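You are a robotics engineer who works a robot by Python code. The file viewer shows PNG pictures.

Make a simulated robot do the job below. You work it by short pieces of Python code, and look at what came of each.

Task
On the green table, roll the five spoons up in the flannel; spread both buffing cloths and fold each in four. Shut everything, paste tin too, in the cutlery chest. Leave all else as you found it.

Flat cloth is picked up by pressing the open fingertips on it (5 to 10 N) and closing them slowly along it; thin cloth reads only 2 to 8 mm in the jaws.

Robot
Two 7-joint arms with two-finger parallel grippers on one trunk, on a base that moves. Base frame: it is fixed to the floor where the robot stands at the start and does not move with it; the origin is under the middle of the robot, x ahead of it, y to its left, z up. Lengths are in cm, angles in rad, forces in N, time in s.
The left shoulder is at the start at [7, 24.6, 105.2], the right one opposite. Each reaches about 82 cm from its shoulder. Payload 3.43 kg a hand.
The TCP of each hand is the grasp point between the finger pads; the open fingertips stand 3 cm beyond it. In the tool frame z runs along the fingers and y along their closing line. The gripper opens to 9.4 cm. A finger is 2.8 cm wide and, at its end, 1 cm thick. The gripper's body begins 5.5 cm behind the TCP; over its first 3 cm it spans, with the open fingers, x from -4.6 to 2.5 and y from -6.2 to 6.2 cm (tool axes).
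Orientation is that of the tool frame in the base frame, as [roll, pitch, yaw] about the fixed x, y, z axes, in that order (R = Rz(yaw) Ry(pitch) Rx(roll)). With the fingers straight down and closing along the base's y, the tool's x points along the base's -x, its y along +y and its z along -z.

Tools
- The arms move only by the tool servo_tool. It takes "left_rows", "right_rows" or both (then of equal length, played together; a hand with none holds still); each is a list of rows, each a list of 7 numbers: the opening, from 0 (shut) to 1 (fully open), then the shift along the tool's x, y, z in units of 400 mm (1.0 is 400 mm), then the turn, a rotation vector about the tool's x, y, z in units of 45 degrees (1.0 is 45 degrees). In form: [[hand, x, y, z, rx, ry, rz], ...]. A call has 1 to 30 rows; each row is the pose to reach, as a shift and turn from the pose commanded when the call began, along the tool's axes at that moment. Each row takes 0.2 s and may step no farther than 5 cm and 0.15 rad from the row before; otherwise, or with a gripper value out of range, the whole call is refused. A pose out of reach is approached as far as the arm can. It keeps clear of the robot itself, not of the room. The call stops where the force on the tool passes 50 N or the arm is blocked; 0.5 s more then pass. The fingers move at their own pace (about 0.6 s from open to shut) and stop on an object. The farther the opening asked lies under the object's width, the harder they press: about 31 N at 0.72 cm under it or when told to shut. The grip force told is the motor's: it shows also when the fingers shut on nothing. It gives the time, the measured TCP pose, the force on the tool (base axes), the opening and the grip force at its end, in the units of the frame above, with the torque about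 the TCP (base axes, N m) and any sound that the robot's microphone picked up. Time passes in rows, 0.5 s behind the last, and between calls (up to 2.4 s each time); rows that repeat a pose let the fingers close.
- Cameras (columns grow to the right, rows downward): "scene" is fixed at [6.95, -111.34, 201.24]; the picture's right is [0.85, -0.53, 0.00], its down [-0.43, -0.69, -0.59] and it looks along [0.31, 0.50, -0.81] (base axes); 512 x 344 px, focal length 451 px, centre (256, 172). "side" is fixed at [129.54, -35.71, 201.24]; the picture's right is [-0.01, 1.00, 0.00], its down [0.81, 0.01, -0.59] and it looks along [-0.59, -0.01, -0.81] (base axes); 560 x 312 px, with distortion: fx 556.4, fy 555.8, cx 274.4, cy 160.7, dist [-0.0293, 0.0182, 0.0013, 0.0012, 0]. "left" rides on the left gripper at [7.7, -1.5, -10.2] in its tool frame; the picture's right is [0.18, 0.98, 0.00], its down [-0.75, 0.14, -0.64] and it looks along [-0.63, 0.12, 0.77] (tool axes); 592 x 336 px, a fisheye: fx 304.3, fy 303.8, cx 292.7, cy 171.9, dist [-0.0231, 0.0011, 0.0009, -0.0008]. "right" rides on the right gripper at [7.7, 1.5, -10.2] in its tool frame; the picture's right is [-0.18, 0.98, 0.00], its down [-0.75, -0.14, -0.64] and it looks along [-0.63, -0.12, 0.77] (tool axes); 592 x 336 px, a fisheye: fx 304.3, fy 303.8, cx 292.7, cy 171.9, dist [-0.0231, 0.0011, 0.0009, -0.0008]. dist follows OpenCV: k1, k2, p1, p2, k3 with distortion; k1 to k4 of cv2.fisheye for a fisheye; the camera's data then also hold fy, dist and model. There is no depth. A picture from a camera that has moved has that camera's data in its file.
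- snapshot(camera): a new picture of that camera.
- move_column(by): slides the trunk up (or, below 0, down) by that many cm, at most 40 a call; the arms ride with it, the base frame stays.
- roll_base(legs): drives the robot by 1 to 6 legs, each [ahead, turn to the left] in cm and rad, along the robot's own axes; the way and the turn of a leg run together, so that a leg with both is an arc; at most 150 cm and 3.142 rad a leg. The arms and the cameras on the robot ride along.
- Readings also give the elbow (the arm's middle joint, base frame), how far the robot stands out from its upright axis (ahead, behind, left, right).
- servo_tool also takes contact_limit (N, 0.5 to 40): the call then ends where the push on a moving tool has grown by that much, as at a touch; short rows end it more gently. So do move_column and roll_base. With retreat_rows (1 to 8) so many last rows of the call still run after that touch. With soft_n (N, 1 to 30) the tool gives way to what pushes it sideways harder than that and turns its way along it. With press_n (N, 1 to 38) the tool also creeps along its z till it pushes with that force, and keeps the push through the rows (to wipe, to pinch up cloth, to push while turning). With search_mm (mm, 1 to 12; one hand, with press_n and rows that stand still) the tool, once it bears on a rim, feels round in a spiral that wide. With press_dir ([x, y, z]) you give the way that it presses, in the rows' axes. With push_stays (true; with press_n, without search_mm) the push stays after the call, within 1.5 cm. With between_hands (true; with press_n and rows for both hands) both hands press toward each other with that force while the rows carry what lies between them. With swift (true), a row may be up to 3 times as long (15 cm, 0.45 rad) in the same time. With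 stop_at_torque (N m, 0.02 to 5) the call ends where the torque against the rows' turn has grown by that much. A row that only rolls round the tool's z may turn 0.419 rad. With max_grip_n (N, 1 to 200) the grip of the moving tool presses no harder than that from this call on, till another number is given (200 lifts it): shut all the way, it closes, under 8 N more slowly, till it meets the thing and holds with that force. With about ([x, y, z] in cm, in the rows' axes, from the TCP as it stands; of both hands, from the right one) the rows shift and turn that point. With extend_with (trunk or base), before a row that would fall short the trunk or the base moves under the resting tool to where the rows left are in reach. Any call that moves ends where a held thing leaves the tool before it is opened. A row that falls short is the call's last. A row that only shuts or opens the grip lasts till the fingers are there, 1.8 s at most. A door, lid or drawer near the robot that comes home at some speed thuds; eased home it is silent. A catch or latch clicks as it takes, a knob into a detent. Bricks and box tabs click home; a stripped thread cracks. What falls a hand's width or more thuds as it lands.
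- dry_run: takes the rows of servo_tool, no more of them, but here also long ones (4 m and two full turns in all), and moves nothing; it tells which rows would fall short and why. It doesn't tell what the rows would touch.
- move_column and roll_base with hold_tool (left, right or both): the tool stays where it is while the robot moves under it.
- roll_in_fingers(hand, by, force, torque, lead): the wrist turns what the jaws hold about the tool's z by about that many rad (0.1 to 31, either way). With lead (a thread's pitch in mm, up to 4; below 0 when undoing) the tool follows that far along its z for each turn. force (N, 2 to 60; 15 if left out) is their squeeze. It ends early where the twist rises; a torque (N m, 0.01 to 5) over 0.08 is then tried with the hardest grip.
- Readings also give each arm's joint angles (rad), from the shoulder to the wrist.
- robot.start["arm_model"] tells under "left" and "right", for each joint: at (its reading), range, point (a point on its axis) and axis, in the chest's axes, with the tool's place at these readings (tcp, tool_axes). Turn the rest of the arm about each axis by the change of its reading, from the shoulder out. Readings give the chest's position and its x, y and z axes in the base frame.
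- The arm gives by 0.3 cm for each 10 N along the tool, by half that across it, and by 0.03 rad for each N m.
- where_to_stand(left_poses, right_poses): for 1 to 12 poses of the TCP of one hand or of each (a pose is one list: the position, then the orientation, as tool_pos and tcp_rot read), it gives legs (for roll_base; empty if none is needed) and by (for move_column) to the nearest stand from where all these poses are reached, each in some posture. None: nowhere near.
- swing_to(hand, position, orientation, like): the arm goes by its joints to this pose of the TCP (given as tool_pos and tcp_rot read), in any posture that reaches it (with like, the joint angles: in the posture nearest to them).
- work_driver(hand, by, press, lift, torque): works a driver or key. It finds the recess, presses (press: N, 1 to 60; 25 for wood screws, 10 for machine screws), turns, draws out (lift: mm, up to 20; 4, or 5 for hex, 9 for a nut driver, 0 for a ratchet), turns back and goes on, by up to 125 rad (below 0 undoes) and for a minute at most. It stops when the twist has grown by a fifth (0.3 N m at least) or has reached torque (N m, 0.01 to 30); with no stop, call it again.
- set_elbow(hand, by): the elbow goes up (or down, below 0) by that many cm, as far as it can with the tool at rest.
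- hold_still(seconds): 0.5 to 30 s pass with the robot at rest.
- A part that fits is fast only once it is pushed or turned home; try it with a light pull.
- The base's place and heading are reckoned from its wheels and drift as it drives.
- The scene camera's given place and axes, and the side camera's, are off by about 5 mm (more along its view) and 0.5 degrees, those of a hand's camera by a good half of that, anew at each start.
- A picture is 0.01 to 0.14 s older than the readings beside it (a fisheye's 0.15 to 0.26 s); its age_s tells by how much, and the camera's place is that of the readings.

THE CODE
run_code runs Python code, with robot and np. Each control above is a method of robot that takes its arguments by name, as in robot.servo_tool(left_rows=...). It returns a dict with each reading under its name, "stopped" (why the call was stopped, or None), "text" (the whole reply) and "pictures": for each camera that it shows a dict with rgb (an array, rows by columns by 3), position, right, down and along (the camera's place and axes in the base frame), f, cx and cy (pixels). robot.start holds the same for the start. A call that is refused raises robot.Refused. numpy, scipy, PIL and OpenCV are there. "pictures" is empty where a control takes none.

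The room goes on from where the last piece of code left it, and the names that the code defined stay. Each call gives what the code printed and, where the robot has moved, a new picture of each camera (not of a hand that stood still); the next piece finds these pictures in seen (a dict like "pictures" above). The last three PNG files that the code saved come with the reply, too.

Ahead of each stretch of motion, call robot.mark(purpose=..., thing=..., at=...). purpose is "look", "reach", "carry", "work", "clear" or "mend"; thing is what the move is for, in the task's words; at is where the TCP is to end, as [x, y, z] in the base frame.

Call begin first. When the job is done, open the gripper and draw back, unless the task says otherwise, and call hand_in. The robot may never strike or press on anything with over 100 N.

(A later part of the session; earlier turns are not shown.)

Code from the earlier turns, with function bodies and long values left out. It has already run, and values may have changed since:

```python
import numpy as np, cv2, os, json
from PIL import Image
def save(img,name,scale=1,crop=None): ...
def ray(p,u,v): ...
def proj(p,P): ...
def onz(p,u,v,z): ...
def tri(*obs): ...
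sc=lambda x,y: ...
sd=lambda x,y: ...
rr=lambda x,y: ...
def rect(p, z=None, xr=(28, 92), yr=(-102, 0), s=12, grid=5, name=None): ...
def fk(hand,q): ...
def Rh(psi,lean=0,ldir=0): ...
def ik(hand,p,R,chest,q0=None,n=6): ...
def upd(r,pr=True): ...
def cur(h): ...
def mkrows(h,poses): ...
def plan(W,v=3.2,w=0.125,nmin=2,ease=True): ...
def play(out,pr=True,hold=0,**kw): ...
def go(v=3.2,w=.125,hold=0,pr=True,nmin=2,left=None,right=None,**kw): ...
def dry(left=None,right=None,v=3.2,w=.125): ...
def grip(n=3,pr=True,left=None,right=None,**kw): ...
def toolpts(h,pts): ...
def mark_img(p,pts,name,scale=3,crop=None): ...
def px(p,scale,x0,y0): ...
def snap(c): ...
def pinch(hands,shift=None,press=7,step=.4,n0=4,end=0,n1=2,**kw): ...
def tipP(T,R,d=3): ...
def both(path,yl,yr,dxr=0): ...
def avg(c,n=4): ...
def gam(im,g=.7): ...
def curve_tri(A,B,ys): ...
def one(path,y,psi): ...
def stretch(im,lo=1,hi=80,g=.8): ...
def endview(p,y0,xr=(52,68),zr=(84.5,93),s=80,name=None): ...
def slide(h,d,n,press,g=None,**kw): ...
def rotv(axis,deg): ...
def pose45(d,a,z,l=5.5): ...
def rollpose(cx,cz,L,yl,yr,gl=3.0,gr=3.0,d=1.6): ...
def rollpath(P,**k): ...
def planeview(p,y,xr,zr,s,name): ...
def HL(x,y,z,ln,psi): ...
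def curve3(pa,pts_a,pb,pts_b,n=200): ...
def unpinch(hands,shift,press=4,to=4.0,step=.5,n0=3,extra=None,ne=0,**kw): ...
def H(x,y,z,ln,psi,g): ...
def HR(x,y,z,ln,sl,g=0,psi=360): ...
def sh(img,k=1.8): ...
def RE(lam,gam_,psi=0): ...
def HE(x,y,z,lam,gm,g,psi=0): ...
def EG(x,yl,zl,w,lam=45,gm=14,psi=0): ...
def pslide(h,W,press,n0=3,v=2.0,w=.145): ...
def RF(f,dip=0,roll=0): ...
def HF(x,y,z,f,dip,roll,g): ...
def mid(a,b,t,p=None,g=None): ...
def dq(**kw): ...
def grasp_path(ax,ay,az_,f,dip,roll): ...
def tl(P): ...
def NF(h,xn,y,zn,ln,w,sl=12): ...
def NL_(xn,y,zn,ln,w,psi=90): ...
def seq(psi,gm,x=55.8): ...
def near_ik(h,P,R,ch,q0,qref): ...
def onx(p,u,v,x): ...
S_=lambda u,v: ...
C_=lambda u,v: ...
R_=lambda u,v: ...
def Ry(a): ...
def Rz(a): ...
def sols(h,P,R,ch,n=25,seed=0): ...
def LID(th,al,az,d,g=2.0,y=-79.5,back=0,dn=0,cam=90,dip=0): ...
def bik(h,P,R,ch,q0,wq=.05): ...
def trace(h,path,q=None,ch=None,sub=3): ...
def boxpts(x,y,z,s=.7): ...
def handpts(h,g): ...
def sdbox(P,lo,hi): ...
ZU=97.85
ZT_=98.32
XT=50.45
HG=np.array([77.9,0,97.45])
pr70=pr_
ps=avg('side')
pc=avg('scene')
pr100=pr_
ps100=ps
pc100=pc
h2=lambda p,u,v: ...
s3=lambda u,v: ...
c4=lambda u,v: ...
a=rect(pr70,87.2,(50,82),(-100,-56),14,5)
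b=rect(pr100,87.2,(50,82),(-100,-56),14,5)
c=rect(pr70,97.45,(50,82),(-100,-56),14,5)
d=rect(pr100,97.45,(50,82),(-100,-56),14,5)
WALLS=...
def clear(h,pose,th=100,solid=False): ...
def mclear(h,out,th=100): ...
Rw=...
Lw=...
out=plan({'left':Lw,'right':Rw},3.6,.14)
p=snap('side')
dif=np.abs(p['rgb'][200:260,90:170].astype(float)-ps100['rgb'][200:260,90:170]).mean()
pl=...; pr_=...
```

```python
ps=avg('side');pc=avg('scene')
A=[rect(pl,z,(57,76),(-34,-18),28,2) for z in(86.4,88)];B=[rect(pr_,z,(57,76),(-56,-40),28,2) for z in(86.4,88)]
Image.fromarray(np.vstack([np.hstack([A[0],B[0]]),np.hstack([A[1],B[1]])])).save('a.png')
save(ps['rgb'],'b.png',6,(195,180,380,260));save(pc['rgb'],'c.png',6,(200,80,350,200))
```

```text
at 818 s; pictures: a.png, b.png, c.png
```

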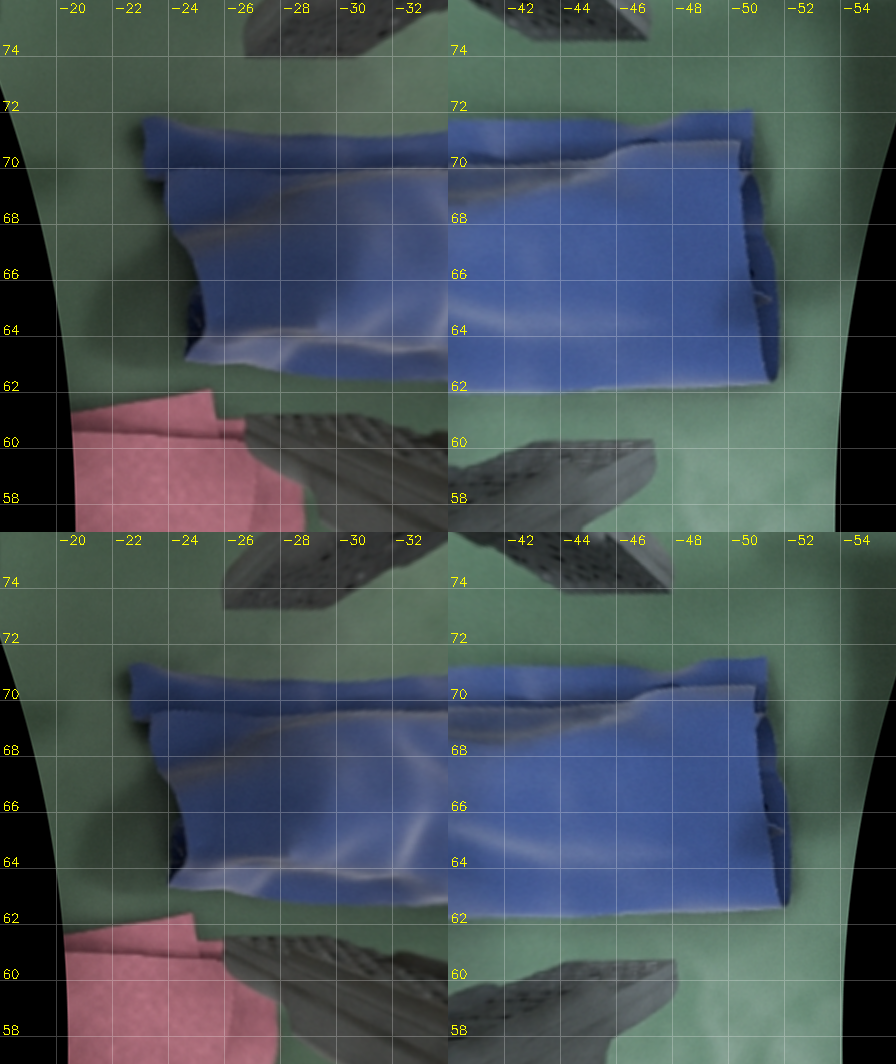

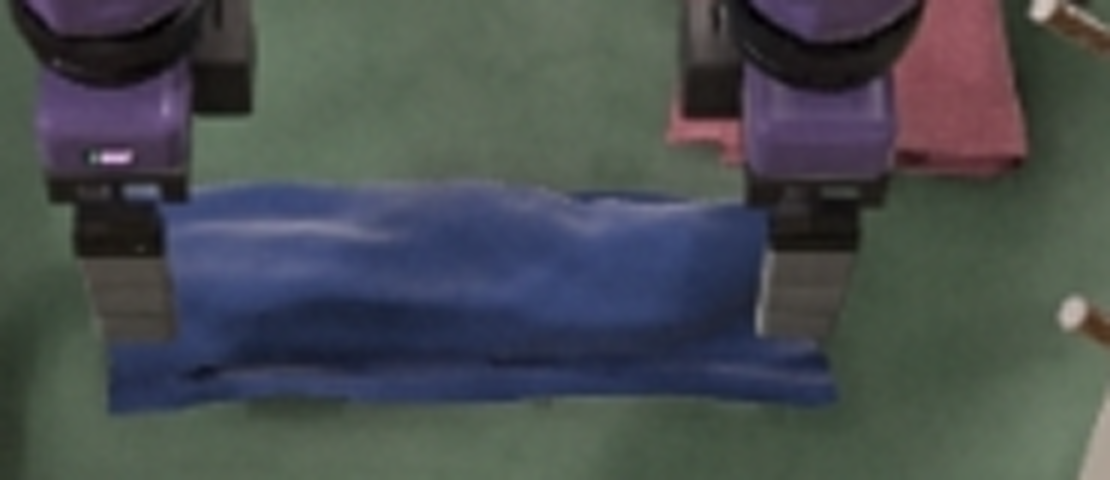

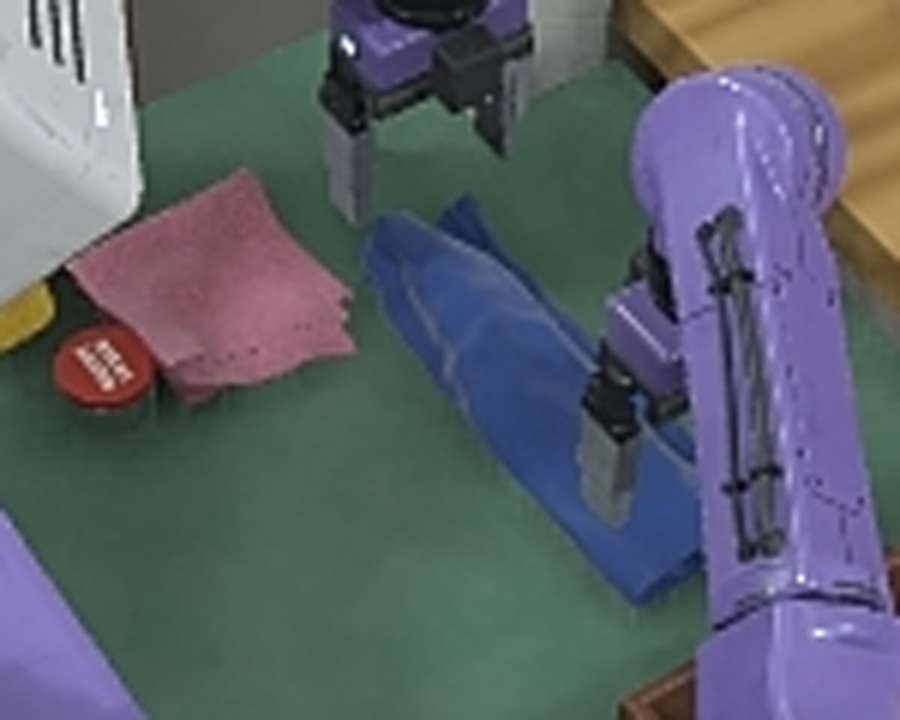

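```python
Lw=[H(67.35,-25.4,88.6,0,90,8.6),H(67.45,-25.4,87.3,0,90,8.6),H(67.55,-25.4,86.45,0,90,8.6)]
Rw=[H(66.8,-49.3,88.6,0,270,9.4),H(66.85,-49.3,87.3,0,270,9.4),H(67.3,-49.3,86.45,0,270,9.4)]
out=plan({'left':Lw,'right':Rw},1.3,.1)
for k in range(1,11):
    s=k/10
    out['left'].append(H(67.55-.6*s,-25.4,86.45,0,90,8.6*(1-s)/9.41));out['right'].append(H(67.3-.35*s,-49.3,86.45,0,270,9.4*(1-s)/9.41))
print(len(out['left']),mclear('right',out['right'])[-1],dq(left=Lw,right=Rw))
r=play(out,hold=1)
pl=avg('left');pr_=avg('right');save(pl['rgb'],'a.png',2);save(pr_['rgb'],'b.png',2);ps=avg('side');save(ps['rgb'],'c.png',6,(195,180,380,260))
```

```text
17 1.5 every row is in reach
t 834.3 stopped: None
  left [67.04, -25.45, 89.51] [3.14, -0.002, 1.569] F [0.5, -0.4, 1.7] w 0.81 g 5.5 q [ 1.4   1.1   1.53  1.64 -1.16 -1.66 -0.51] el [37.6, -10.5, 114.8]
  right [67.01, -49.31, 89.47] [-3.14, 0.007, -1.574] F [0.4, 0.9, 1.0] w 0.64 g 27.7 q [ 1.14 -0.17  1.94  0.97 -1.48 -2.04  0.14] el [47.4, -76.7, 107.0]
at 835 s; pictures: scene, right, left, side, a.png, b.png, c.png
```

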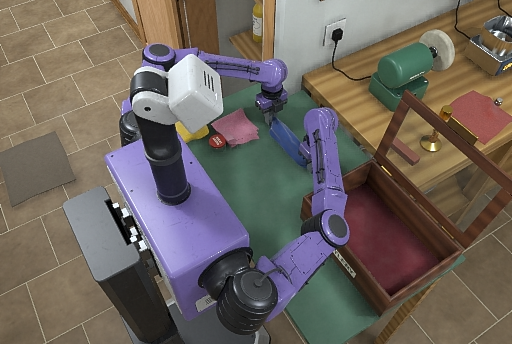

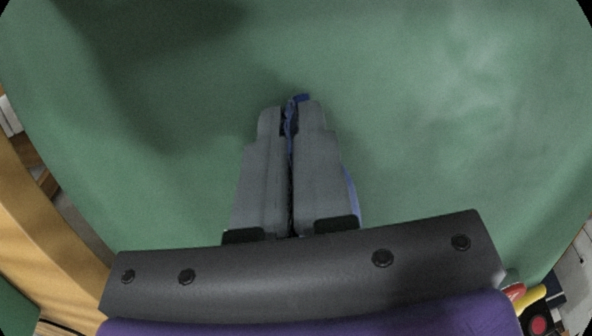

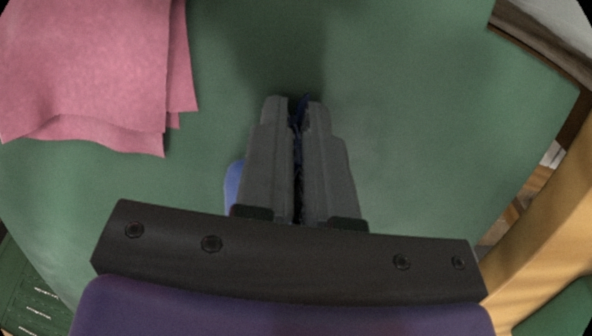

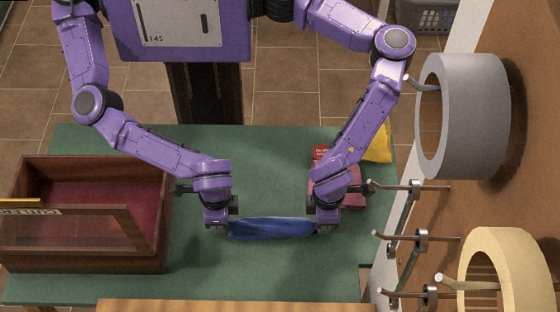

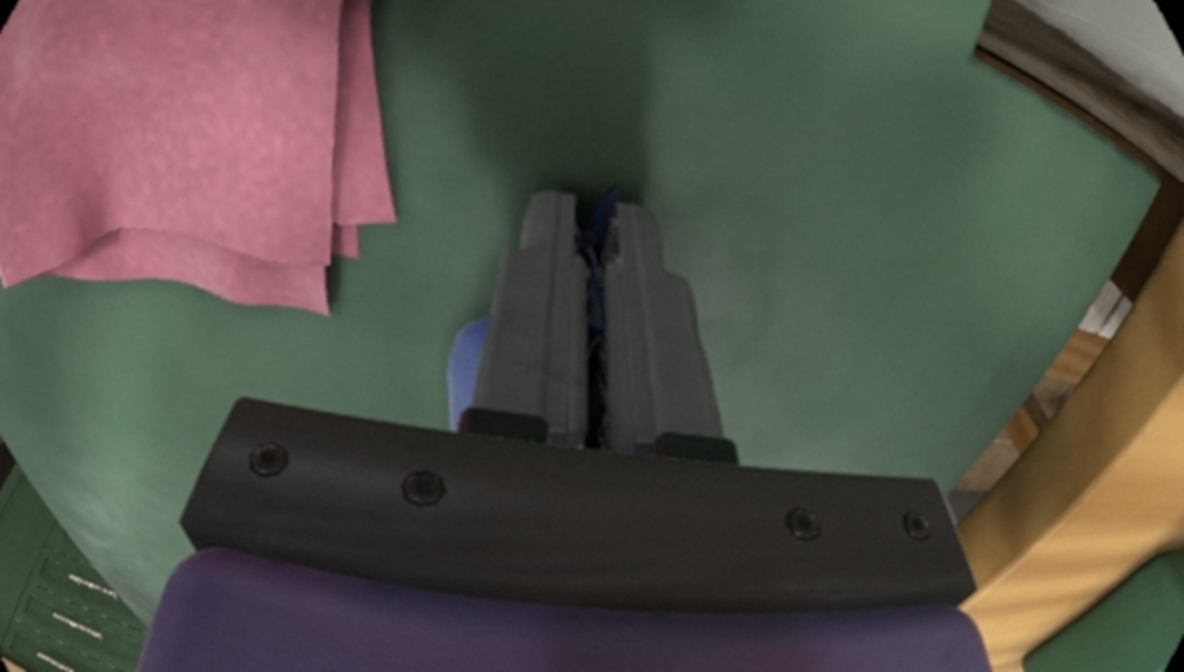

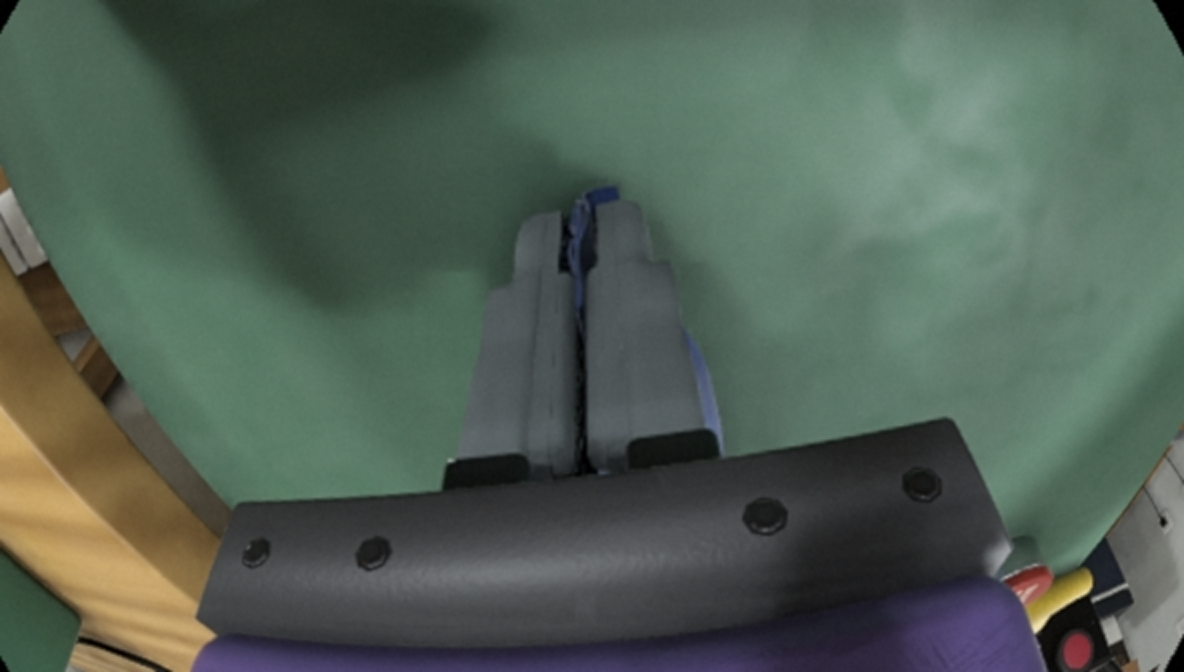

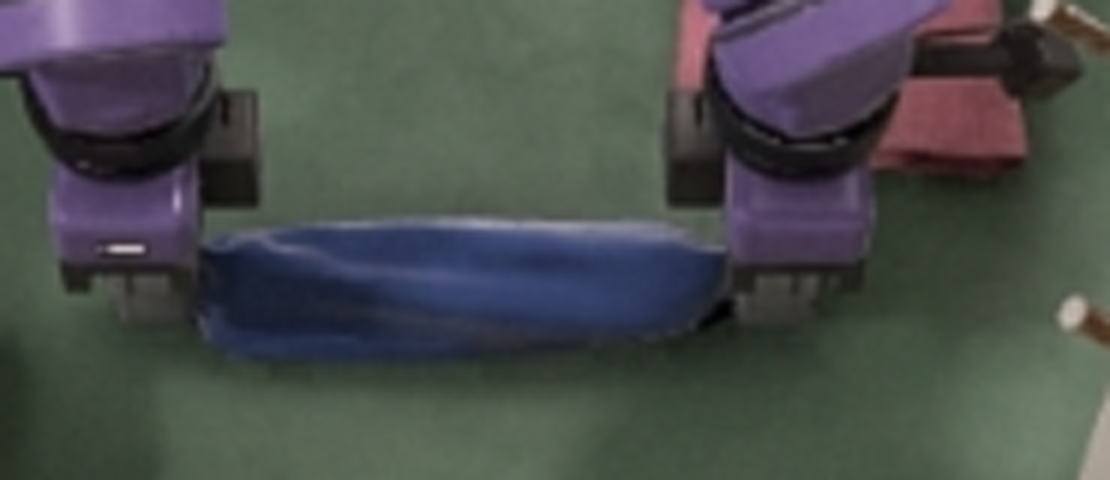

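```python
robot.mark(purpose='carry',thing='flannel roll with the spoons',at=[71.5,-90.5,91])
r=go(left=[H(66.95,-25.4,89,0,90,0),H(66.9,-25.6,95,0,90,0)],right=[H(66.95,-49.3,89,0,270,0),H(66.9,-49.5,95,0,270,0)],v=1.2)
pl=avg('left');pr_=avg('right');save(np.vstack([pl['rgb'],pr_['rgb']]),'a.png',1.5);pc=avg('scene');save(pc['rgb'],'b.png',6,(220,70,370,200));ps=avg('side');save(ps['rgb'],'c.png',6,(185,160,380,260))
```

```text
t 837.9 stopped: None
  left [66.84, -25.62, 98.03] [-3.14, 0.002, 1.576] F [-0.4, -0.4, -1.2] w 0.62 g 30.8 q [ 1.6   1.13  1.53  1.69 -0.96 -1.89 -0.39] el [37.1, -10.0, 117.6]
  right [66.82, -49.42, 97.94] [-3.138, -0.007, -1.574] F [0.4, 0.5, -0.7] w 0.64 g 28.3 q [ 1.29 -0.16  1.98  1.04 -1.24 -2.27  0.33] el [48.8, -77.0, 110.6]
at 839 s; pictures: scene, right, left, side, a.png, b.png, c.png
```

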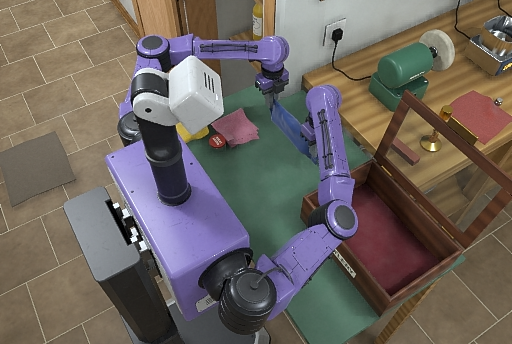

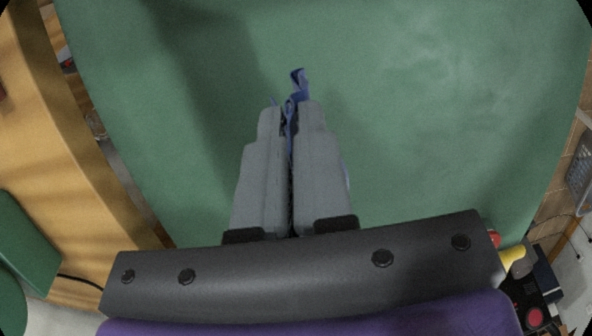

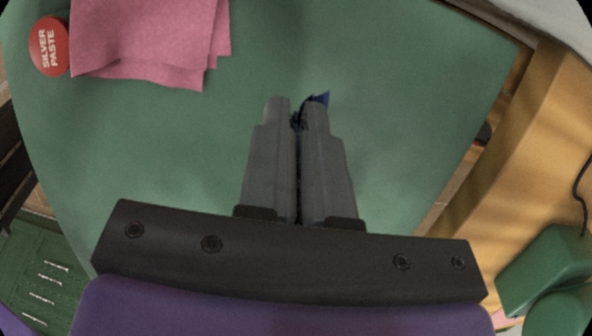

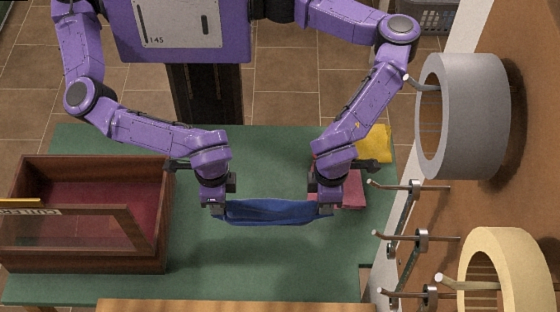

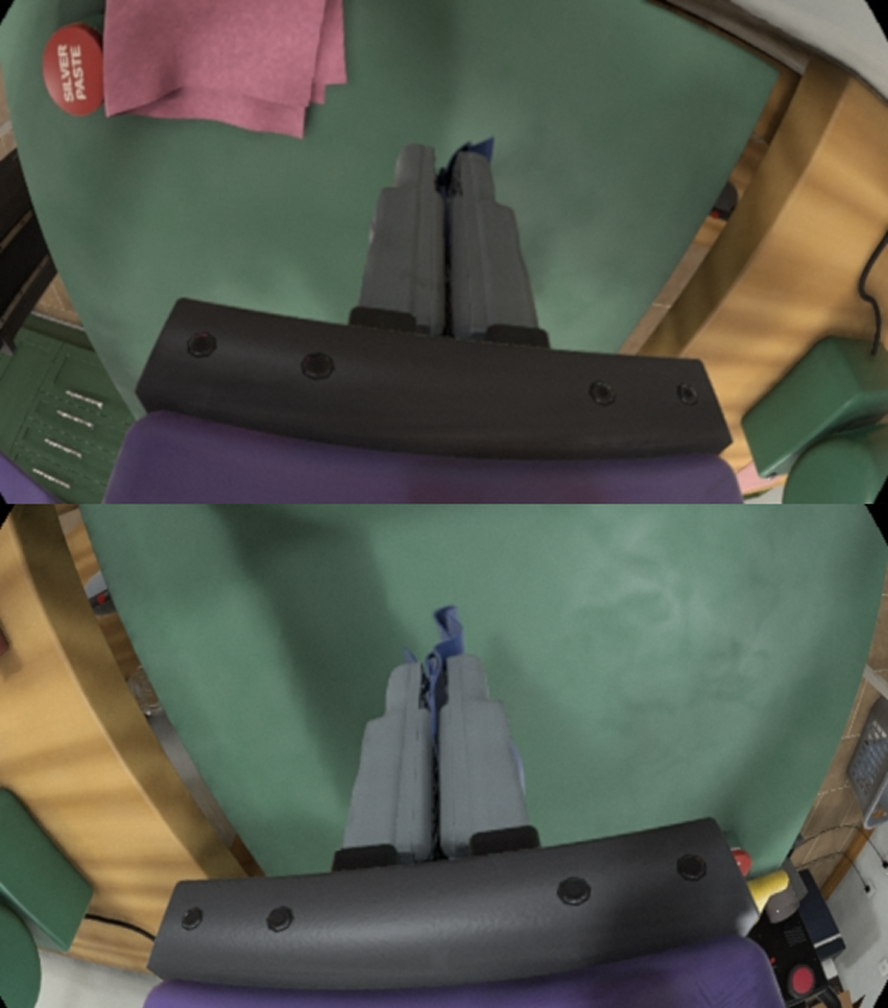

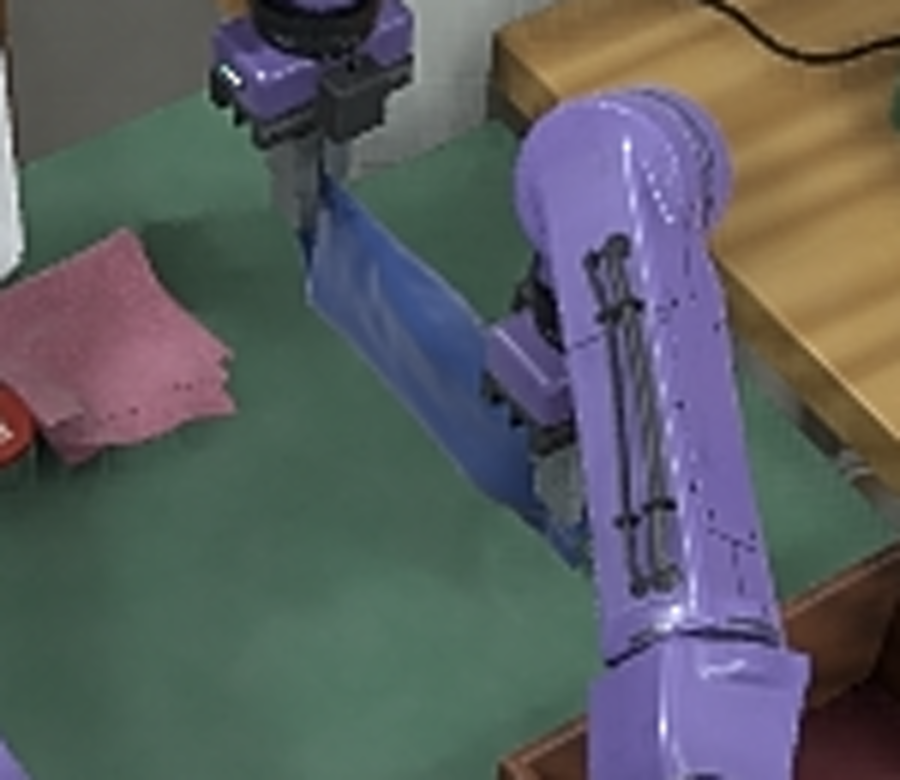

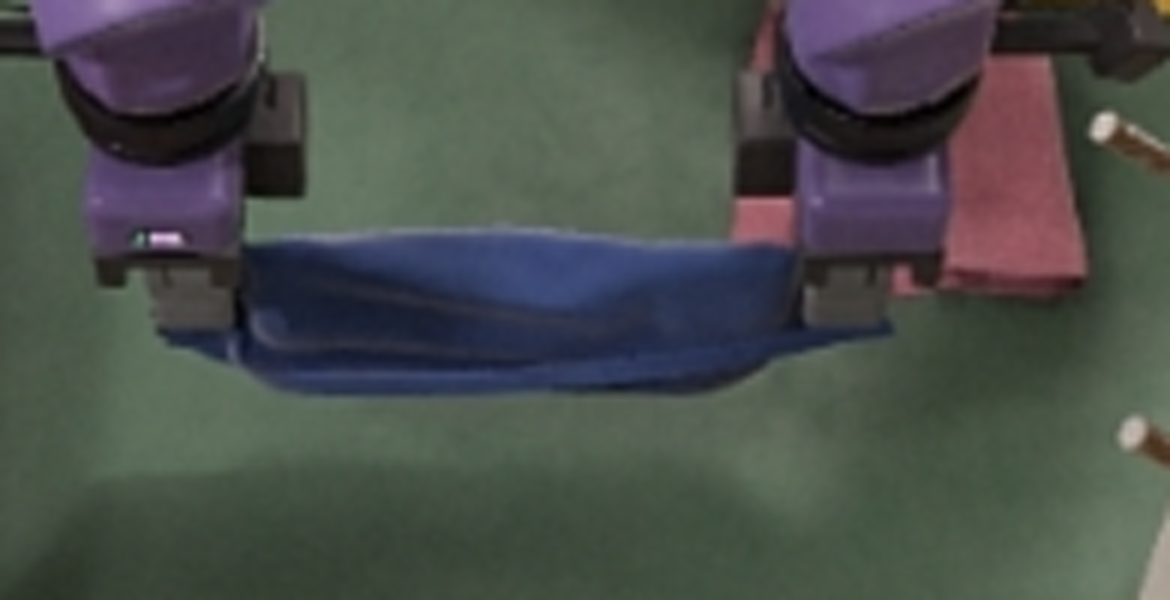

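```python
P=[(66.8,-28,101.3,0),(66.8,-38,104,0),(67.3,-60,104,-2),(68,-66.2,101.5,-4),(68.6,-66.8,94,-7)]
P2=[(69,-66.8,90.7,-8),(70.6,-66.8,89.1,-10),(72.0,-66.8,88.2,-12)]
mk=lambda P,g=0:dict(left=[H(x,y,z,l,90,g) for x,y,z,l in P],right=[H(x,y-23.85,z,l,270,g) for x,y,z,l in P])
out=plan(mk(P+P2),2.2,.1)
for h in out: print(h,mclear(h,out[h]))
t=dq(**mk(P+P2));print(t)
if 'every row is in reach' in t:
    r=go(**mk(P),v=2.3)
    pl=avg('left');pr_=avg('right');save(np.vstack([pl['rgb'],pr_['rgb']]),'a.png',1.5);pc=avg('scene');save(pc['rgb'],'b.png',4,(280,100,512,344));ps=avg('side');save(ps['rgb'],'c.png',4,(0,120,240,290))
```

```text
left [29.8, 29.4, 28.6, 27.7, 26.2, 24.3, 22.2, 20.0, 18.1, 16.2, 14.4, 12.7, 11.1, 9.7, 8.7, 8.0, 7.4, 6.9, 6.5, 6.2, 5.5, 4.9, 4.0, 3.1, 3.2, 3.2, 2.6, 2.1, 1.2, 0.7]
right [9.8, 9.8, 9.3, 8.8, 8.0, 7.0, 6.4, 6.5, 6.5, 6.6, 7.2, 7.5, 7.5, 7.4, 7.4, 7.4, 7.4, 7.3, 7.3, 7.2, 6.9, 5.8, 4.5, 3.4, 3.2, 3.1, 2.6, 2.0, 1.2, 0.7]
every row is in reach
t 844.2 stopped: None
  left [68.2, -66.8, 96.91] [3.025, 0.002, 1.571] F [-0.3, -0.2, -1.2] w 0.62 g 30.5 q [ 1.64  0.04  1.44  1.23 -1.04 -1.71  0.16] el [50.8, -36.9, 118.9]
  right [68.42, -90.73, 96.89] [-3.025, -0.002, -1.565] F [0.6, 0.7, -0.6] w 0.64 g 28.0 q [ 1.11  1.01  2.11  1.72 -1.19 -2.02 -0.3 ] el [37.5, -107.4, 110.7]
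at 844 s; pictures: scene, right, left, side, a.png, b.png, c.png
```

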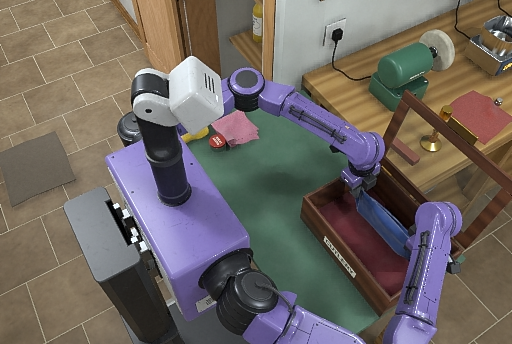

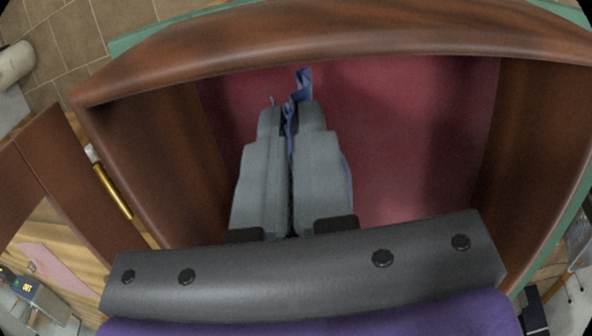

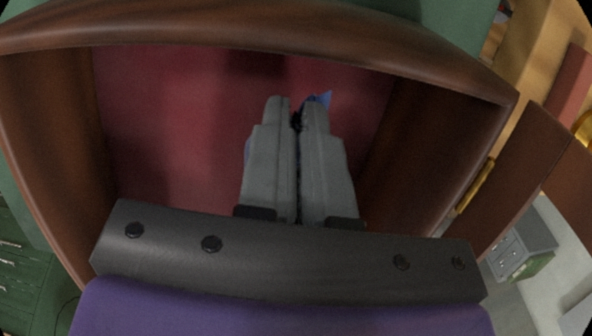

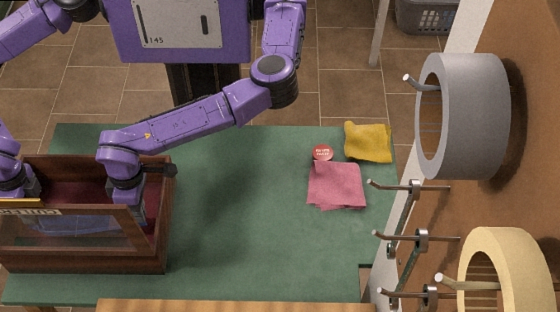

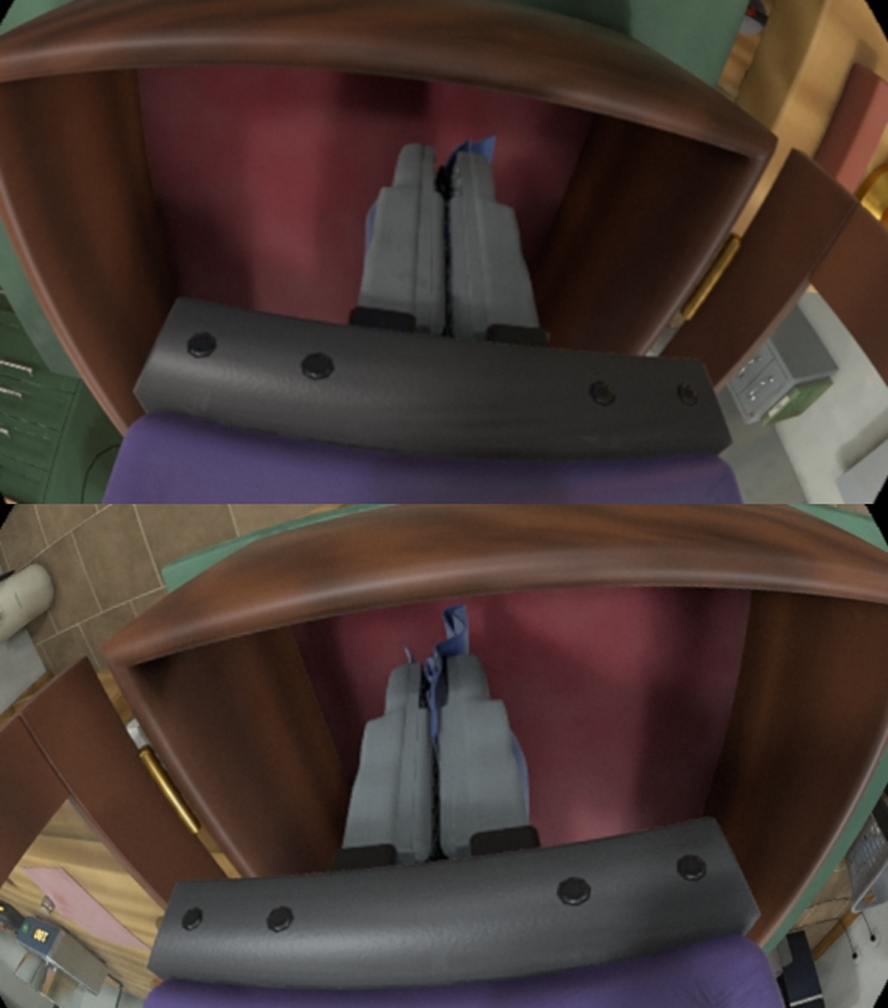

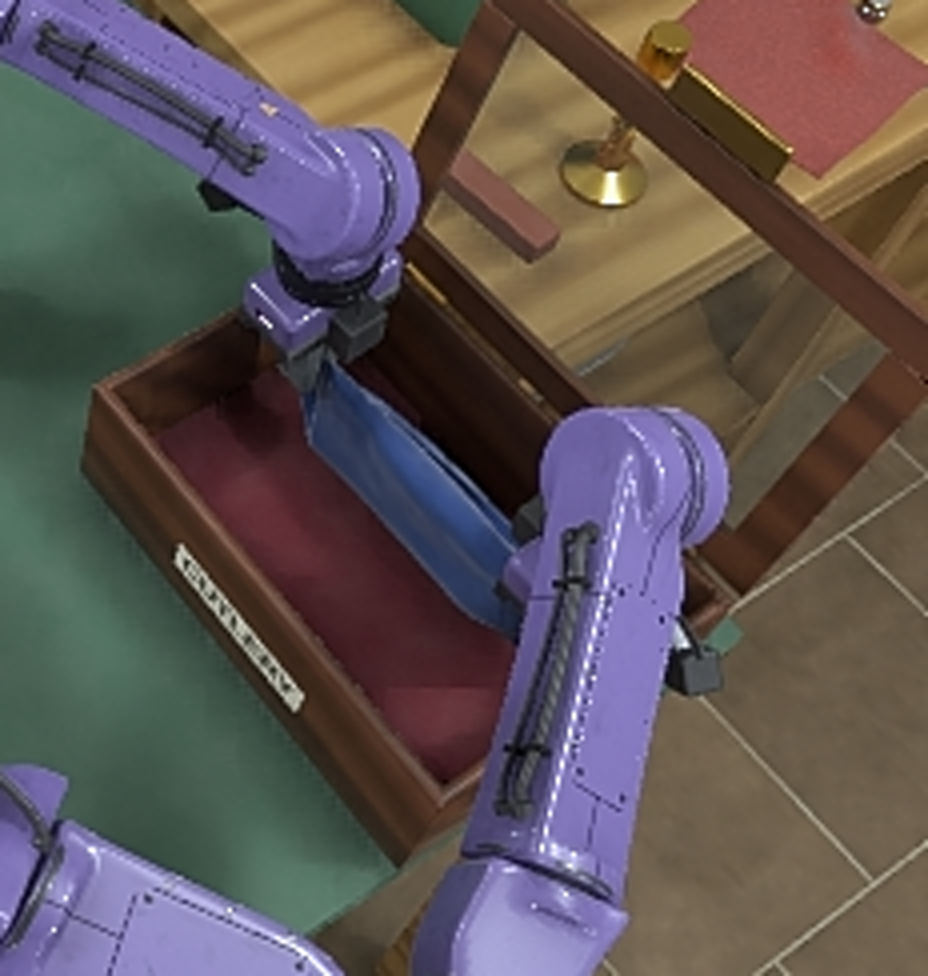

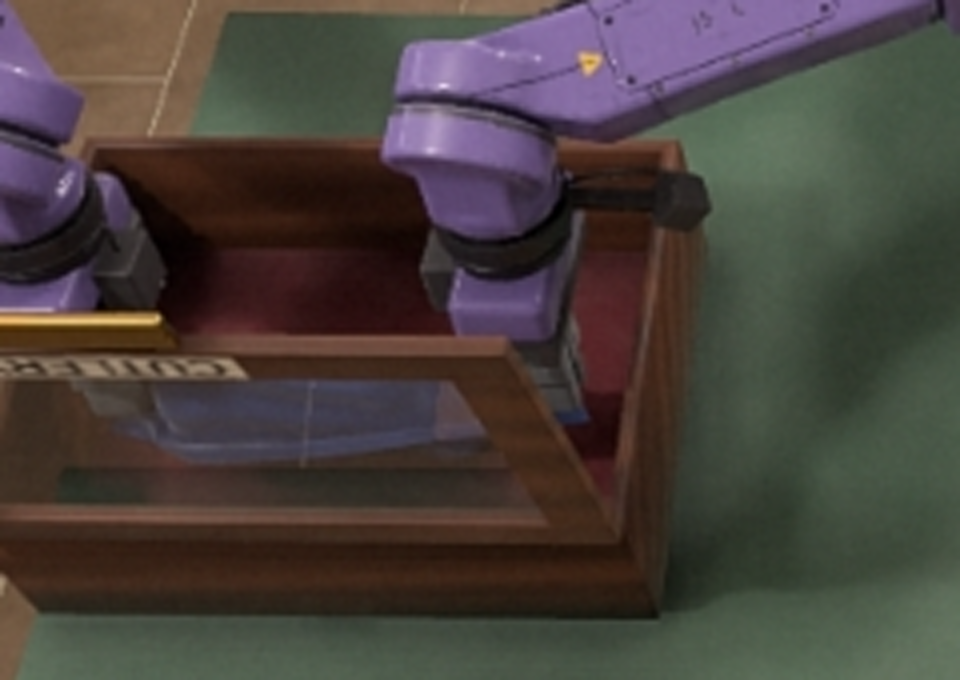

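```python
P2=[(69.3,-66.8,90.7,-9),(71.0,-66.8,89.1,-12),(72.5,-66.8,88.2,-15)]
out=plan(mk(P2),1.2,.1)
for h in out: print(h,mclear(h,out[h]))
print(dq(**mk(P2)))
r=go(**mk(P2),v=1.2,contact_limit=8)
pl=avg('left');pr_=avg('right');save(np.vstack([pl['rgb'],pr_['rgb']]),'a.png',1.5);pc=avg('scene');save(pc['rgb'],'b.png',4,(280,100,512,344));ps=avg('side');save(ps['rgb'],'c.png',4,(0,120,240,290))
```

```text
left [3.2, 3.2, 2.5, 2.1, 2.1, 1.3, 0.6, 0.3]
right [3.1, 3.1, 2.4, 2.1, 2.0, 1.3, 0.6, 0.3]
every row is in reach
t 848.4 stopped: None
  left [71.67, -66.78, 91.18] [2.873, -0.005, 1.573] F [-0.6, 0.6, 0.1] w 0.62 g 30.8 q [ 1.54  0.    1.38  1.15 -1.34 -1.52  0.1 ] el [50.7, -37.9, 115.7]
  right [71.68, -90.58, 91.18] [-2.874, 0.002, -1.571] F [0.1, 0.3, 0.8] w 0.64 g 28.4 q [ 0.97  0.97  2.13  1.67 -1.52 -1.7  -0.46] el [37.2, -106.7, 108.1]
at 848 s; pictures: scene, right, left, side, a.png, b.png, c.png
```

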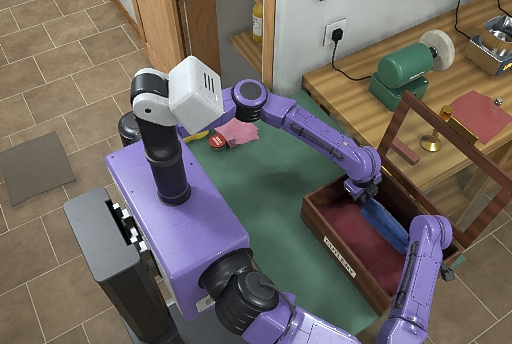

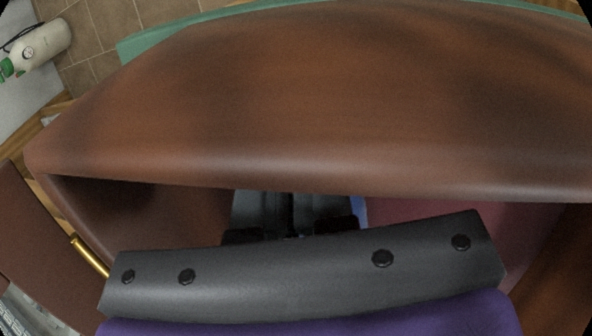

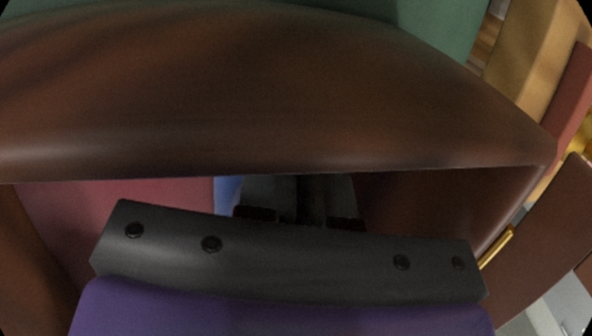

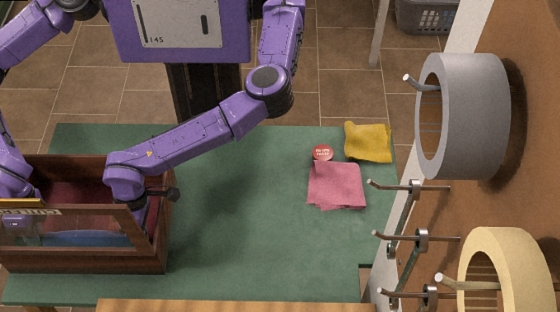

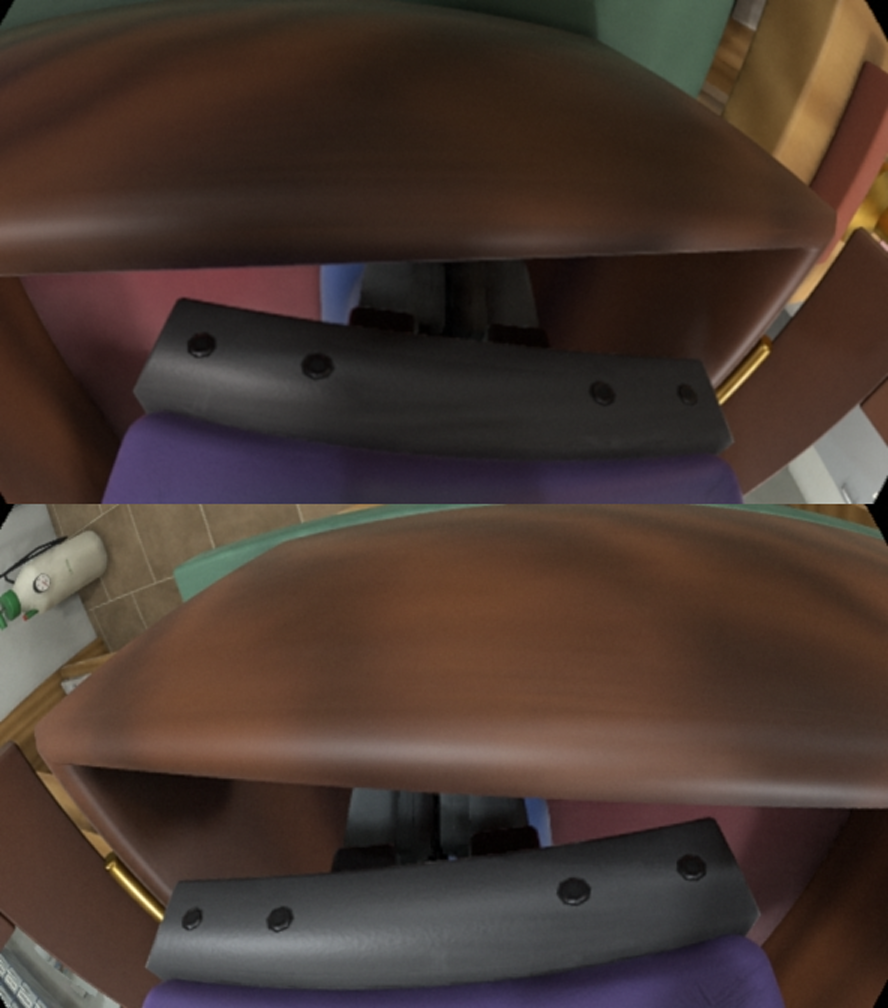

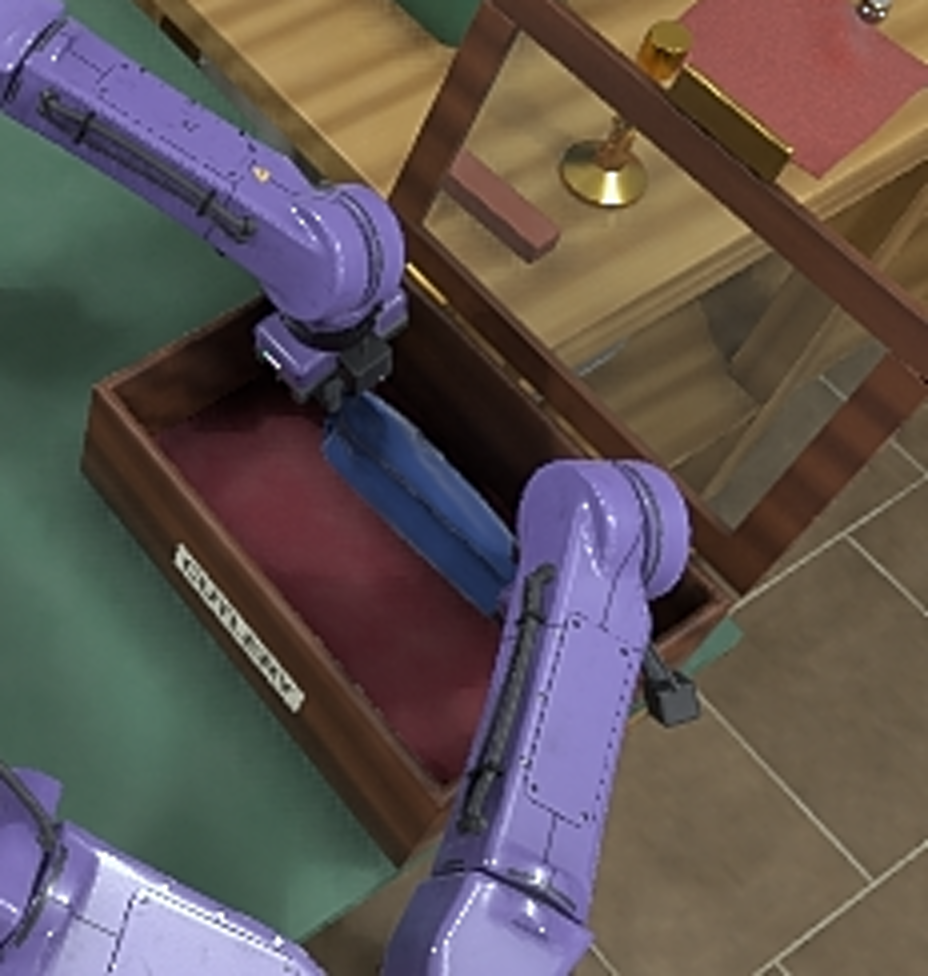

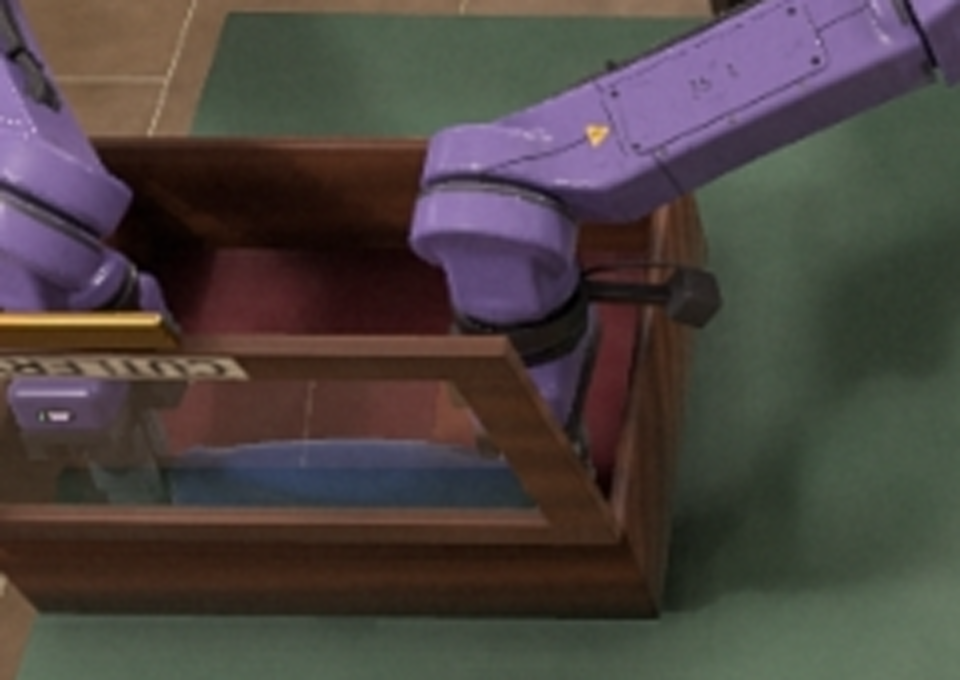

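```python
robot.mark(purpose='clear',thing='flannel roll with the spoons',at=[68.5,-90.6,103])
out={'left':[],'right':[]}
for g,z in[(1.6,88.2),(2.8,88.25),(4.0,88.3),(5.0,88.4),(5.4,88.6)]:
    out['left'].append(H(72.45,-66.8,z,-15,90,g/9.41));out['right'].append(H(72.45,-90.65,z,-15,270,g/9.41))
for z in[89.2,90.2,91.5,93,95,97,99,100.3,101]:
    x=72.45-(z-88.6)*.24
    out['left'].append(H(x,-66.8,z,-15,90,5.4/9.41));out['right'].append(H(x,-90.65,z,-15,270,5.4/9.41))
for h in out: print(h,mclear(h,out[h]))
r=play(out)
pl=avg('left');pr_=avg('right');save(np.vstack([pl['rgb'],pr_['rgb']]),'a.png',1.8);pc=avg('scene');save(pc['rgb'],'b.png',4,(280,100,512,344));ps=avg('side');save(ps['rgb'],'c.png',4,(0,120,240,290))
```

```text
left [0.3, 0.4, 0.4, 0.5, 0.7, 1.1, 1.4, 1.7, 2.0, 2.5, 3.0, 3.3, 3.7, 4.1]
right [0.3, 0.4, 0.4, 0.5, 0.7, 1.1, 1.4, 1.7, 2.0, 2.5, 3.0, 3.2, 3.7, 4.1]
t 851.7 stopped: None
  left [68.82, -66.72, 103.77] [2.88, 0.007, 1.572] F [0.2, 0.9, -0.8] w 5.43 g 0.1 q [ 1.76  0.08  1.48  1.32 -1.07 -1.75  0.23] el [50.4, -35.8, 122.5]
  right [68.78, -90.68, 103.84] [-2.883, 0.002, -1.569] F [0.8, 0.2, 0.2] w 5.45 g 0.0 q [ 1.25  1.08  2.09  1.81 -1.16 -2.   -0.26] el [36.8, -108.5, 113.6]
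at 852 s; pictures: scene, right, left, side, a.png, b.png, c.png
```

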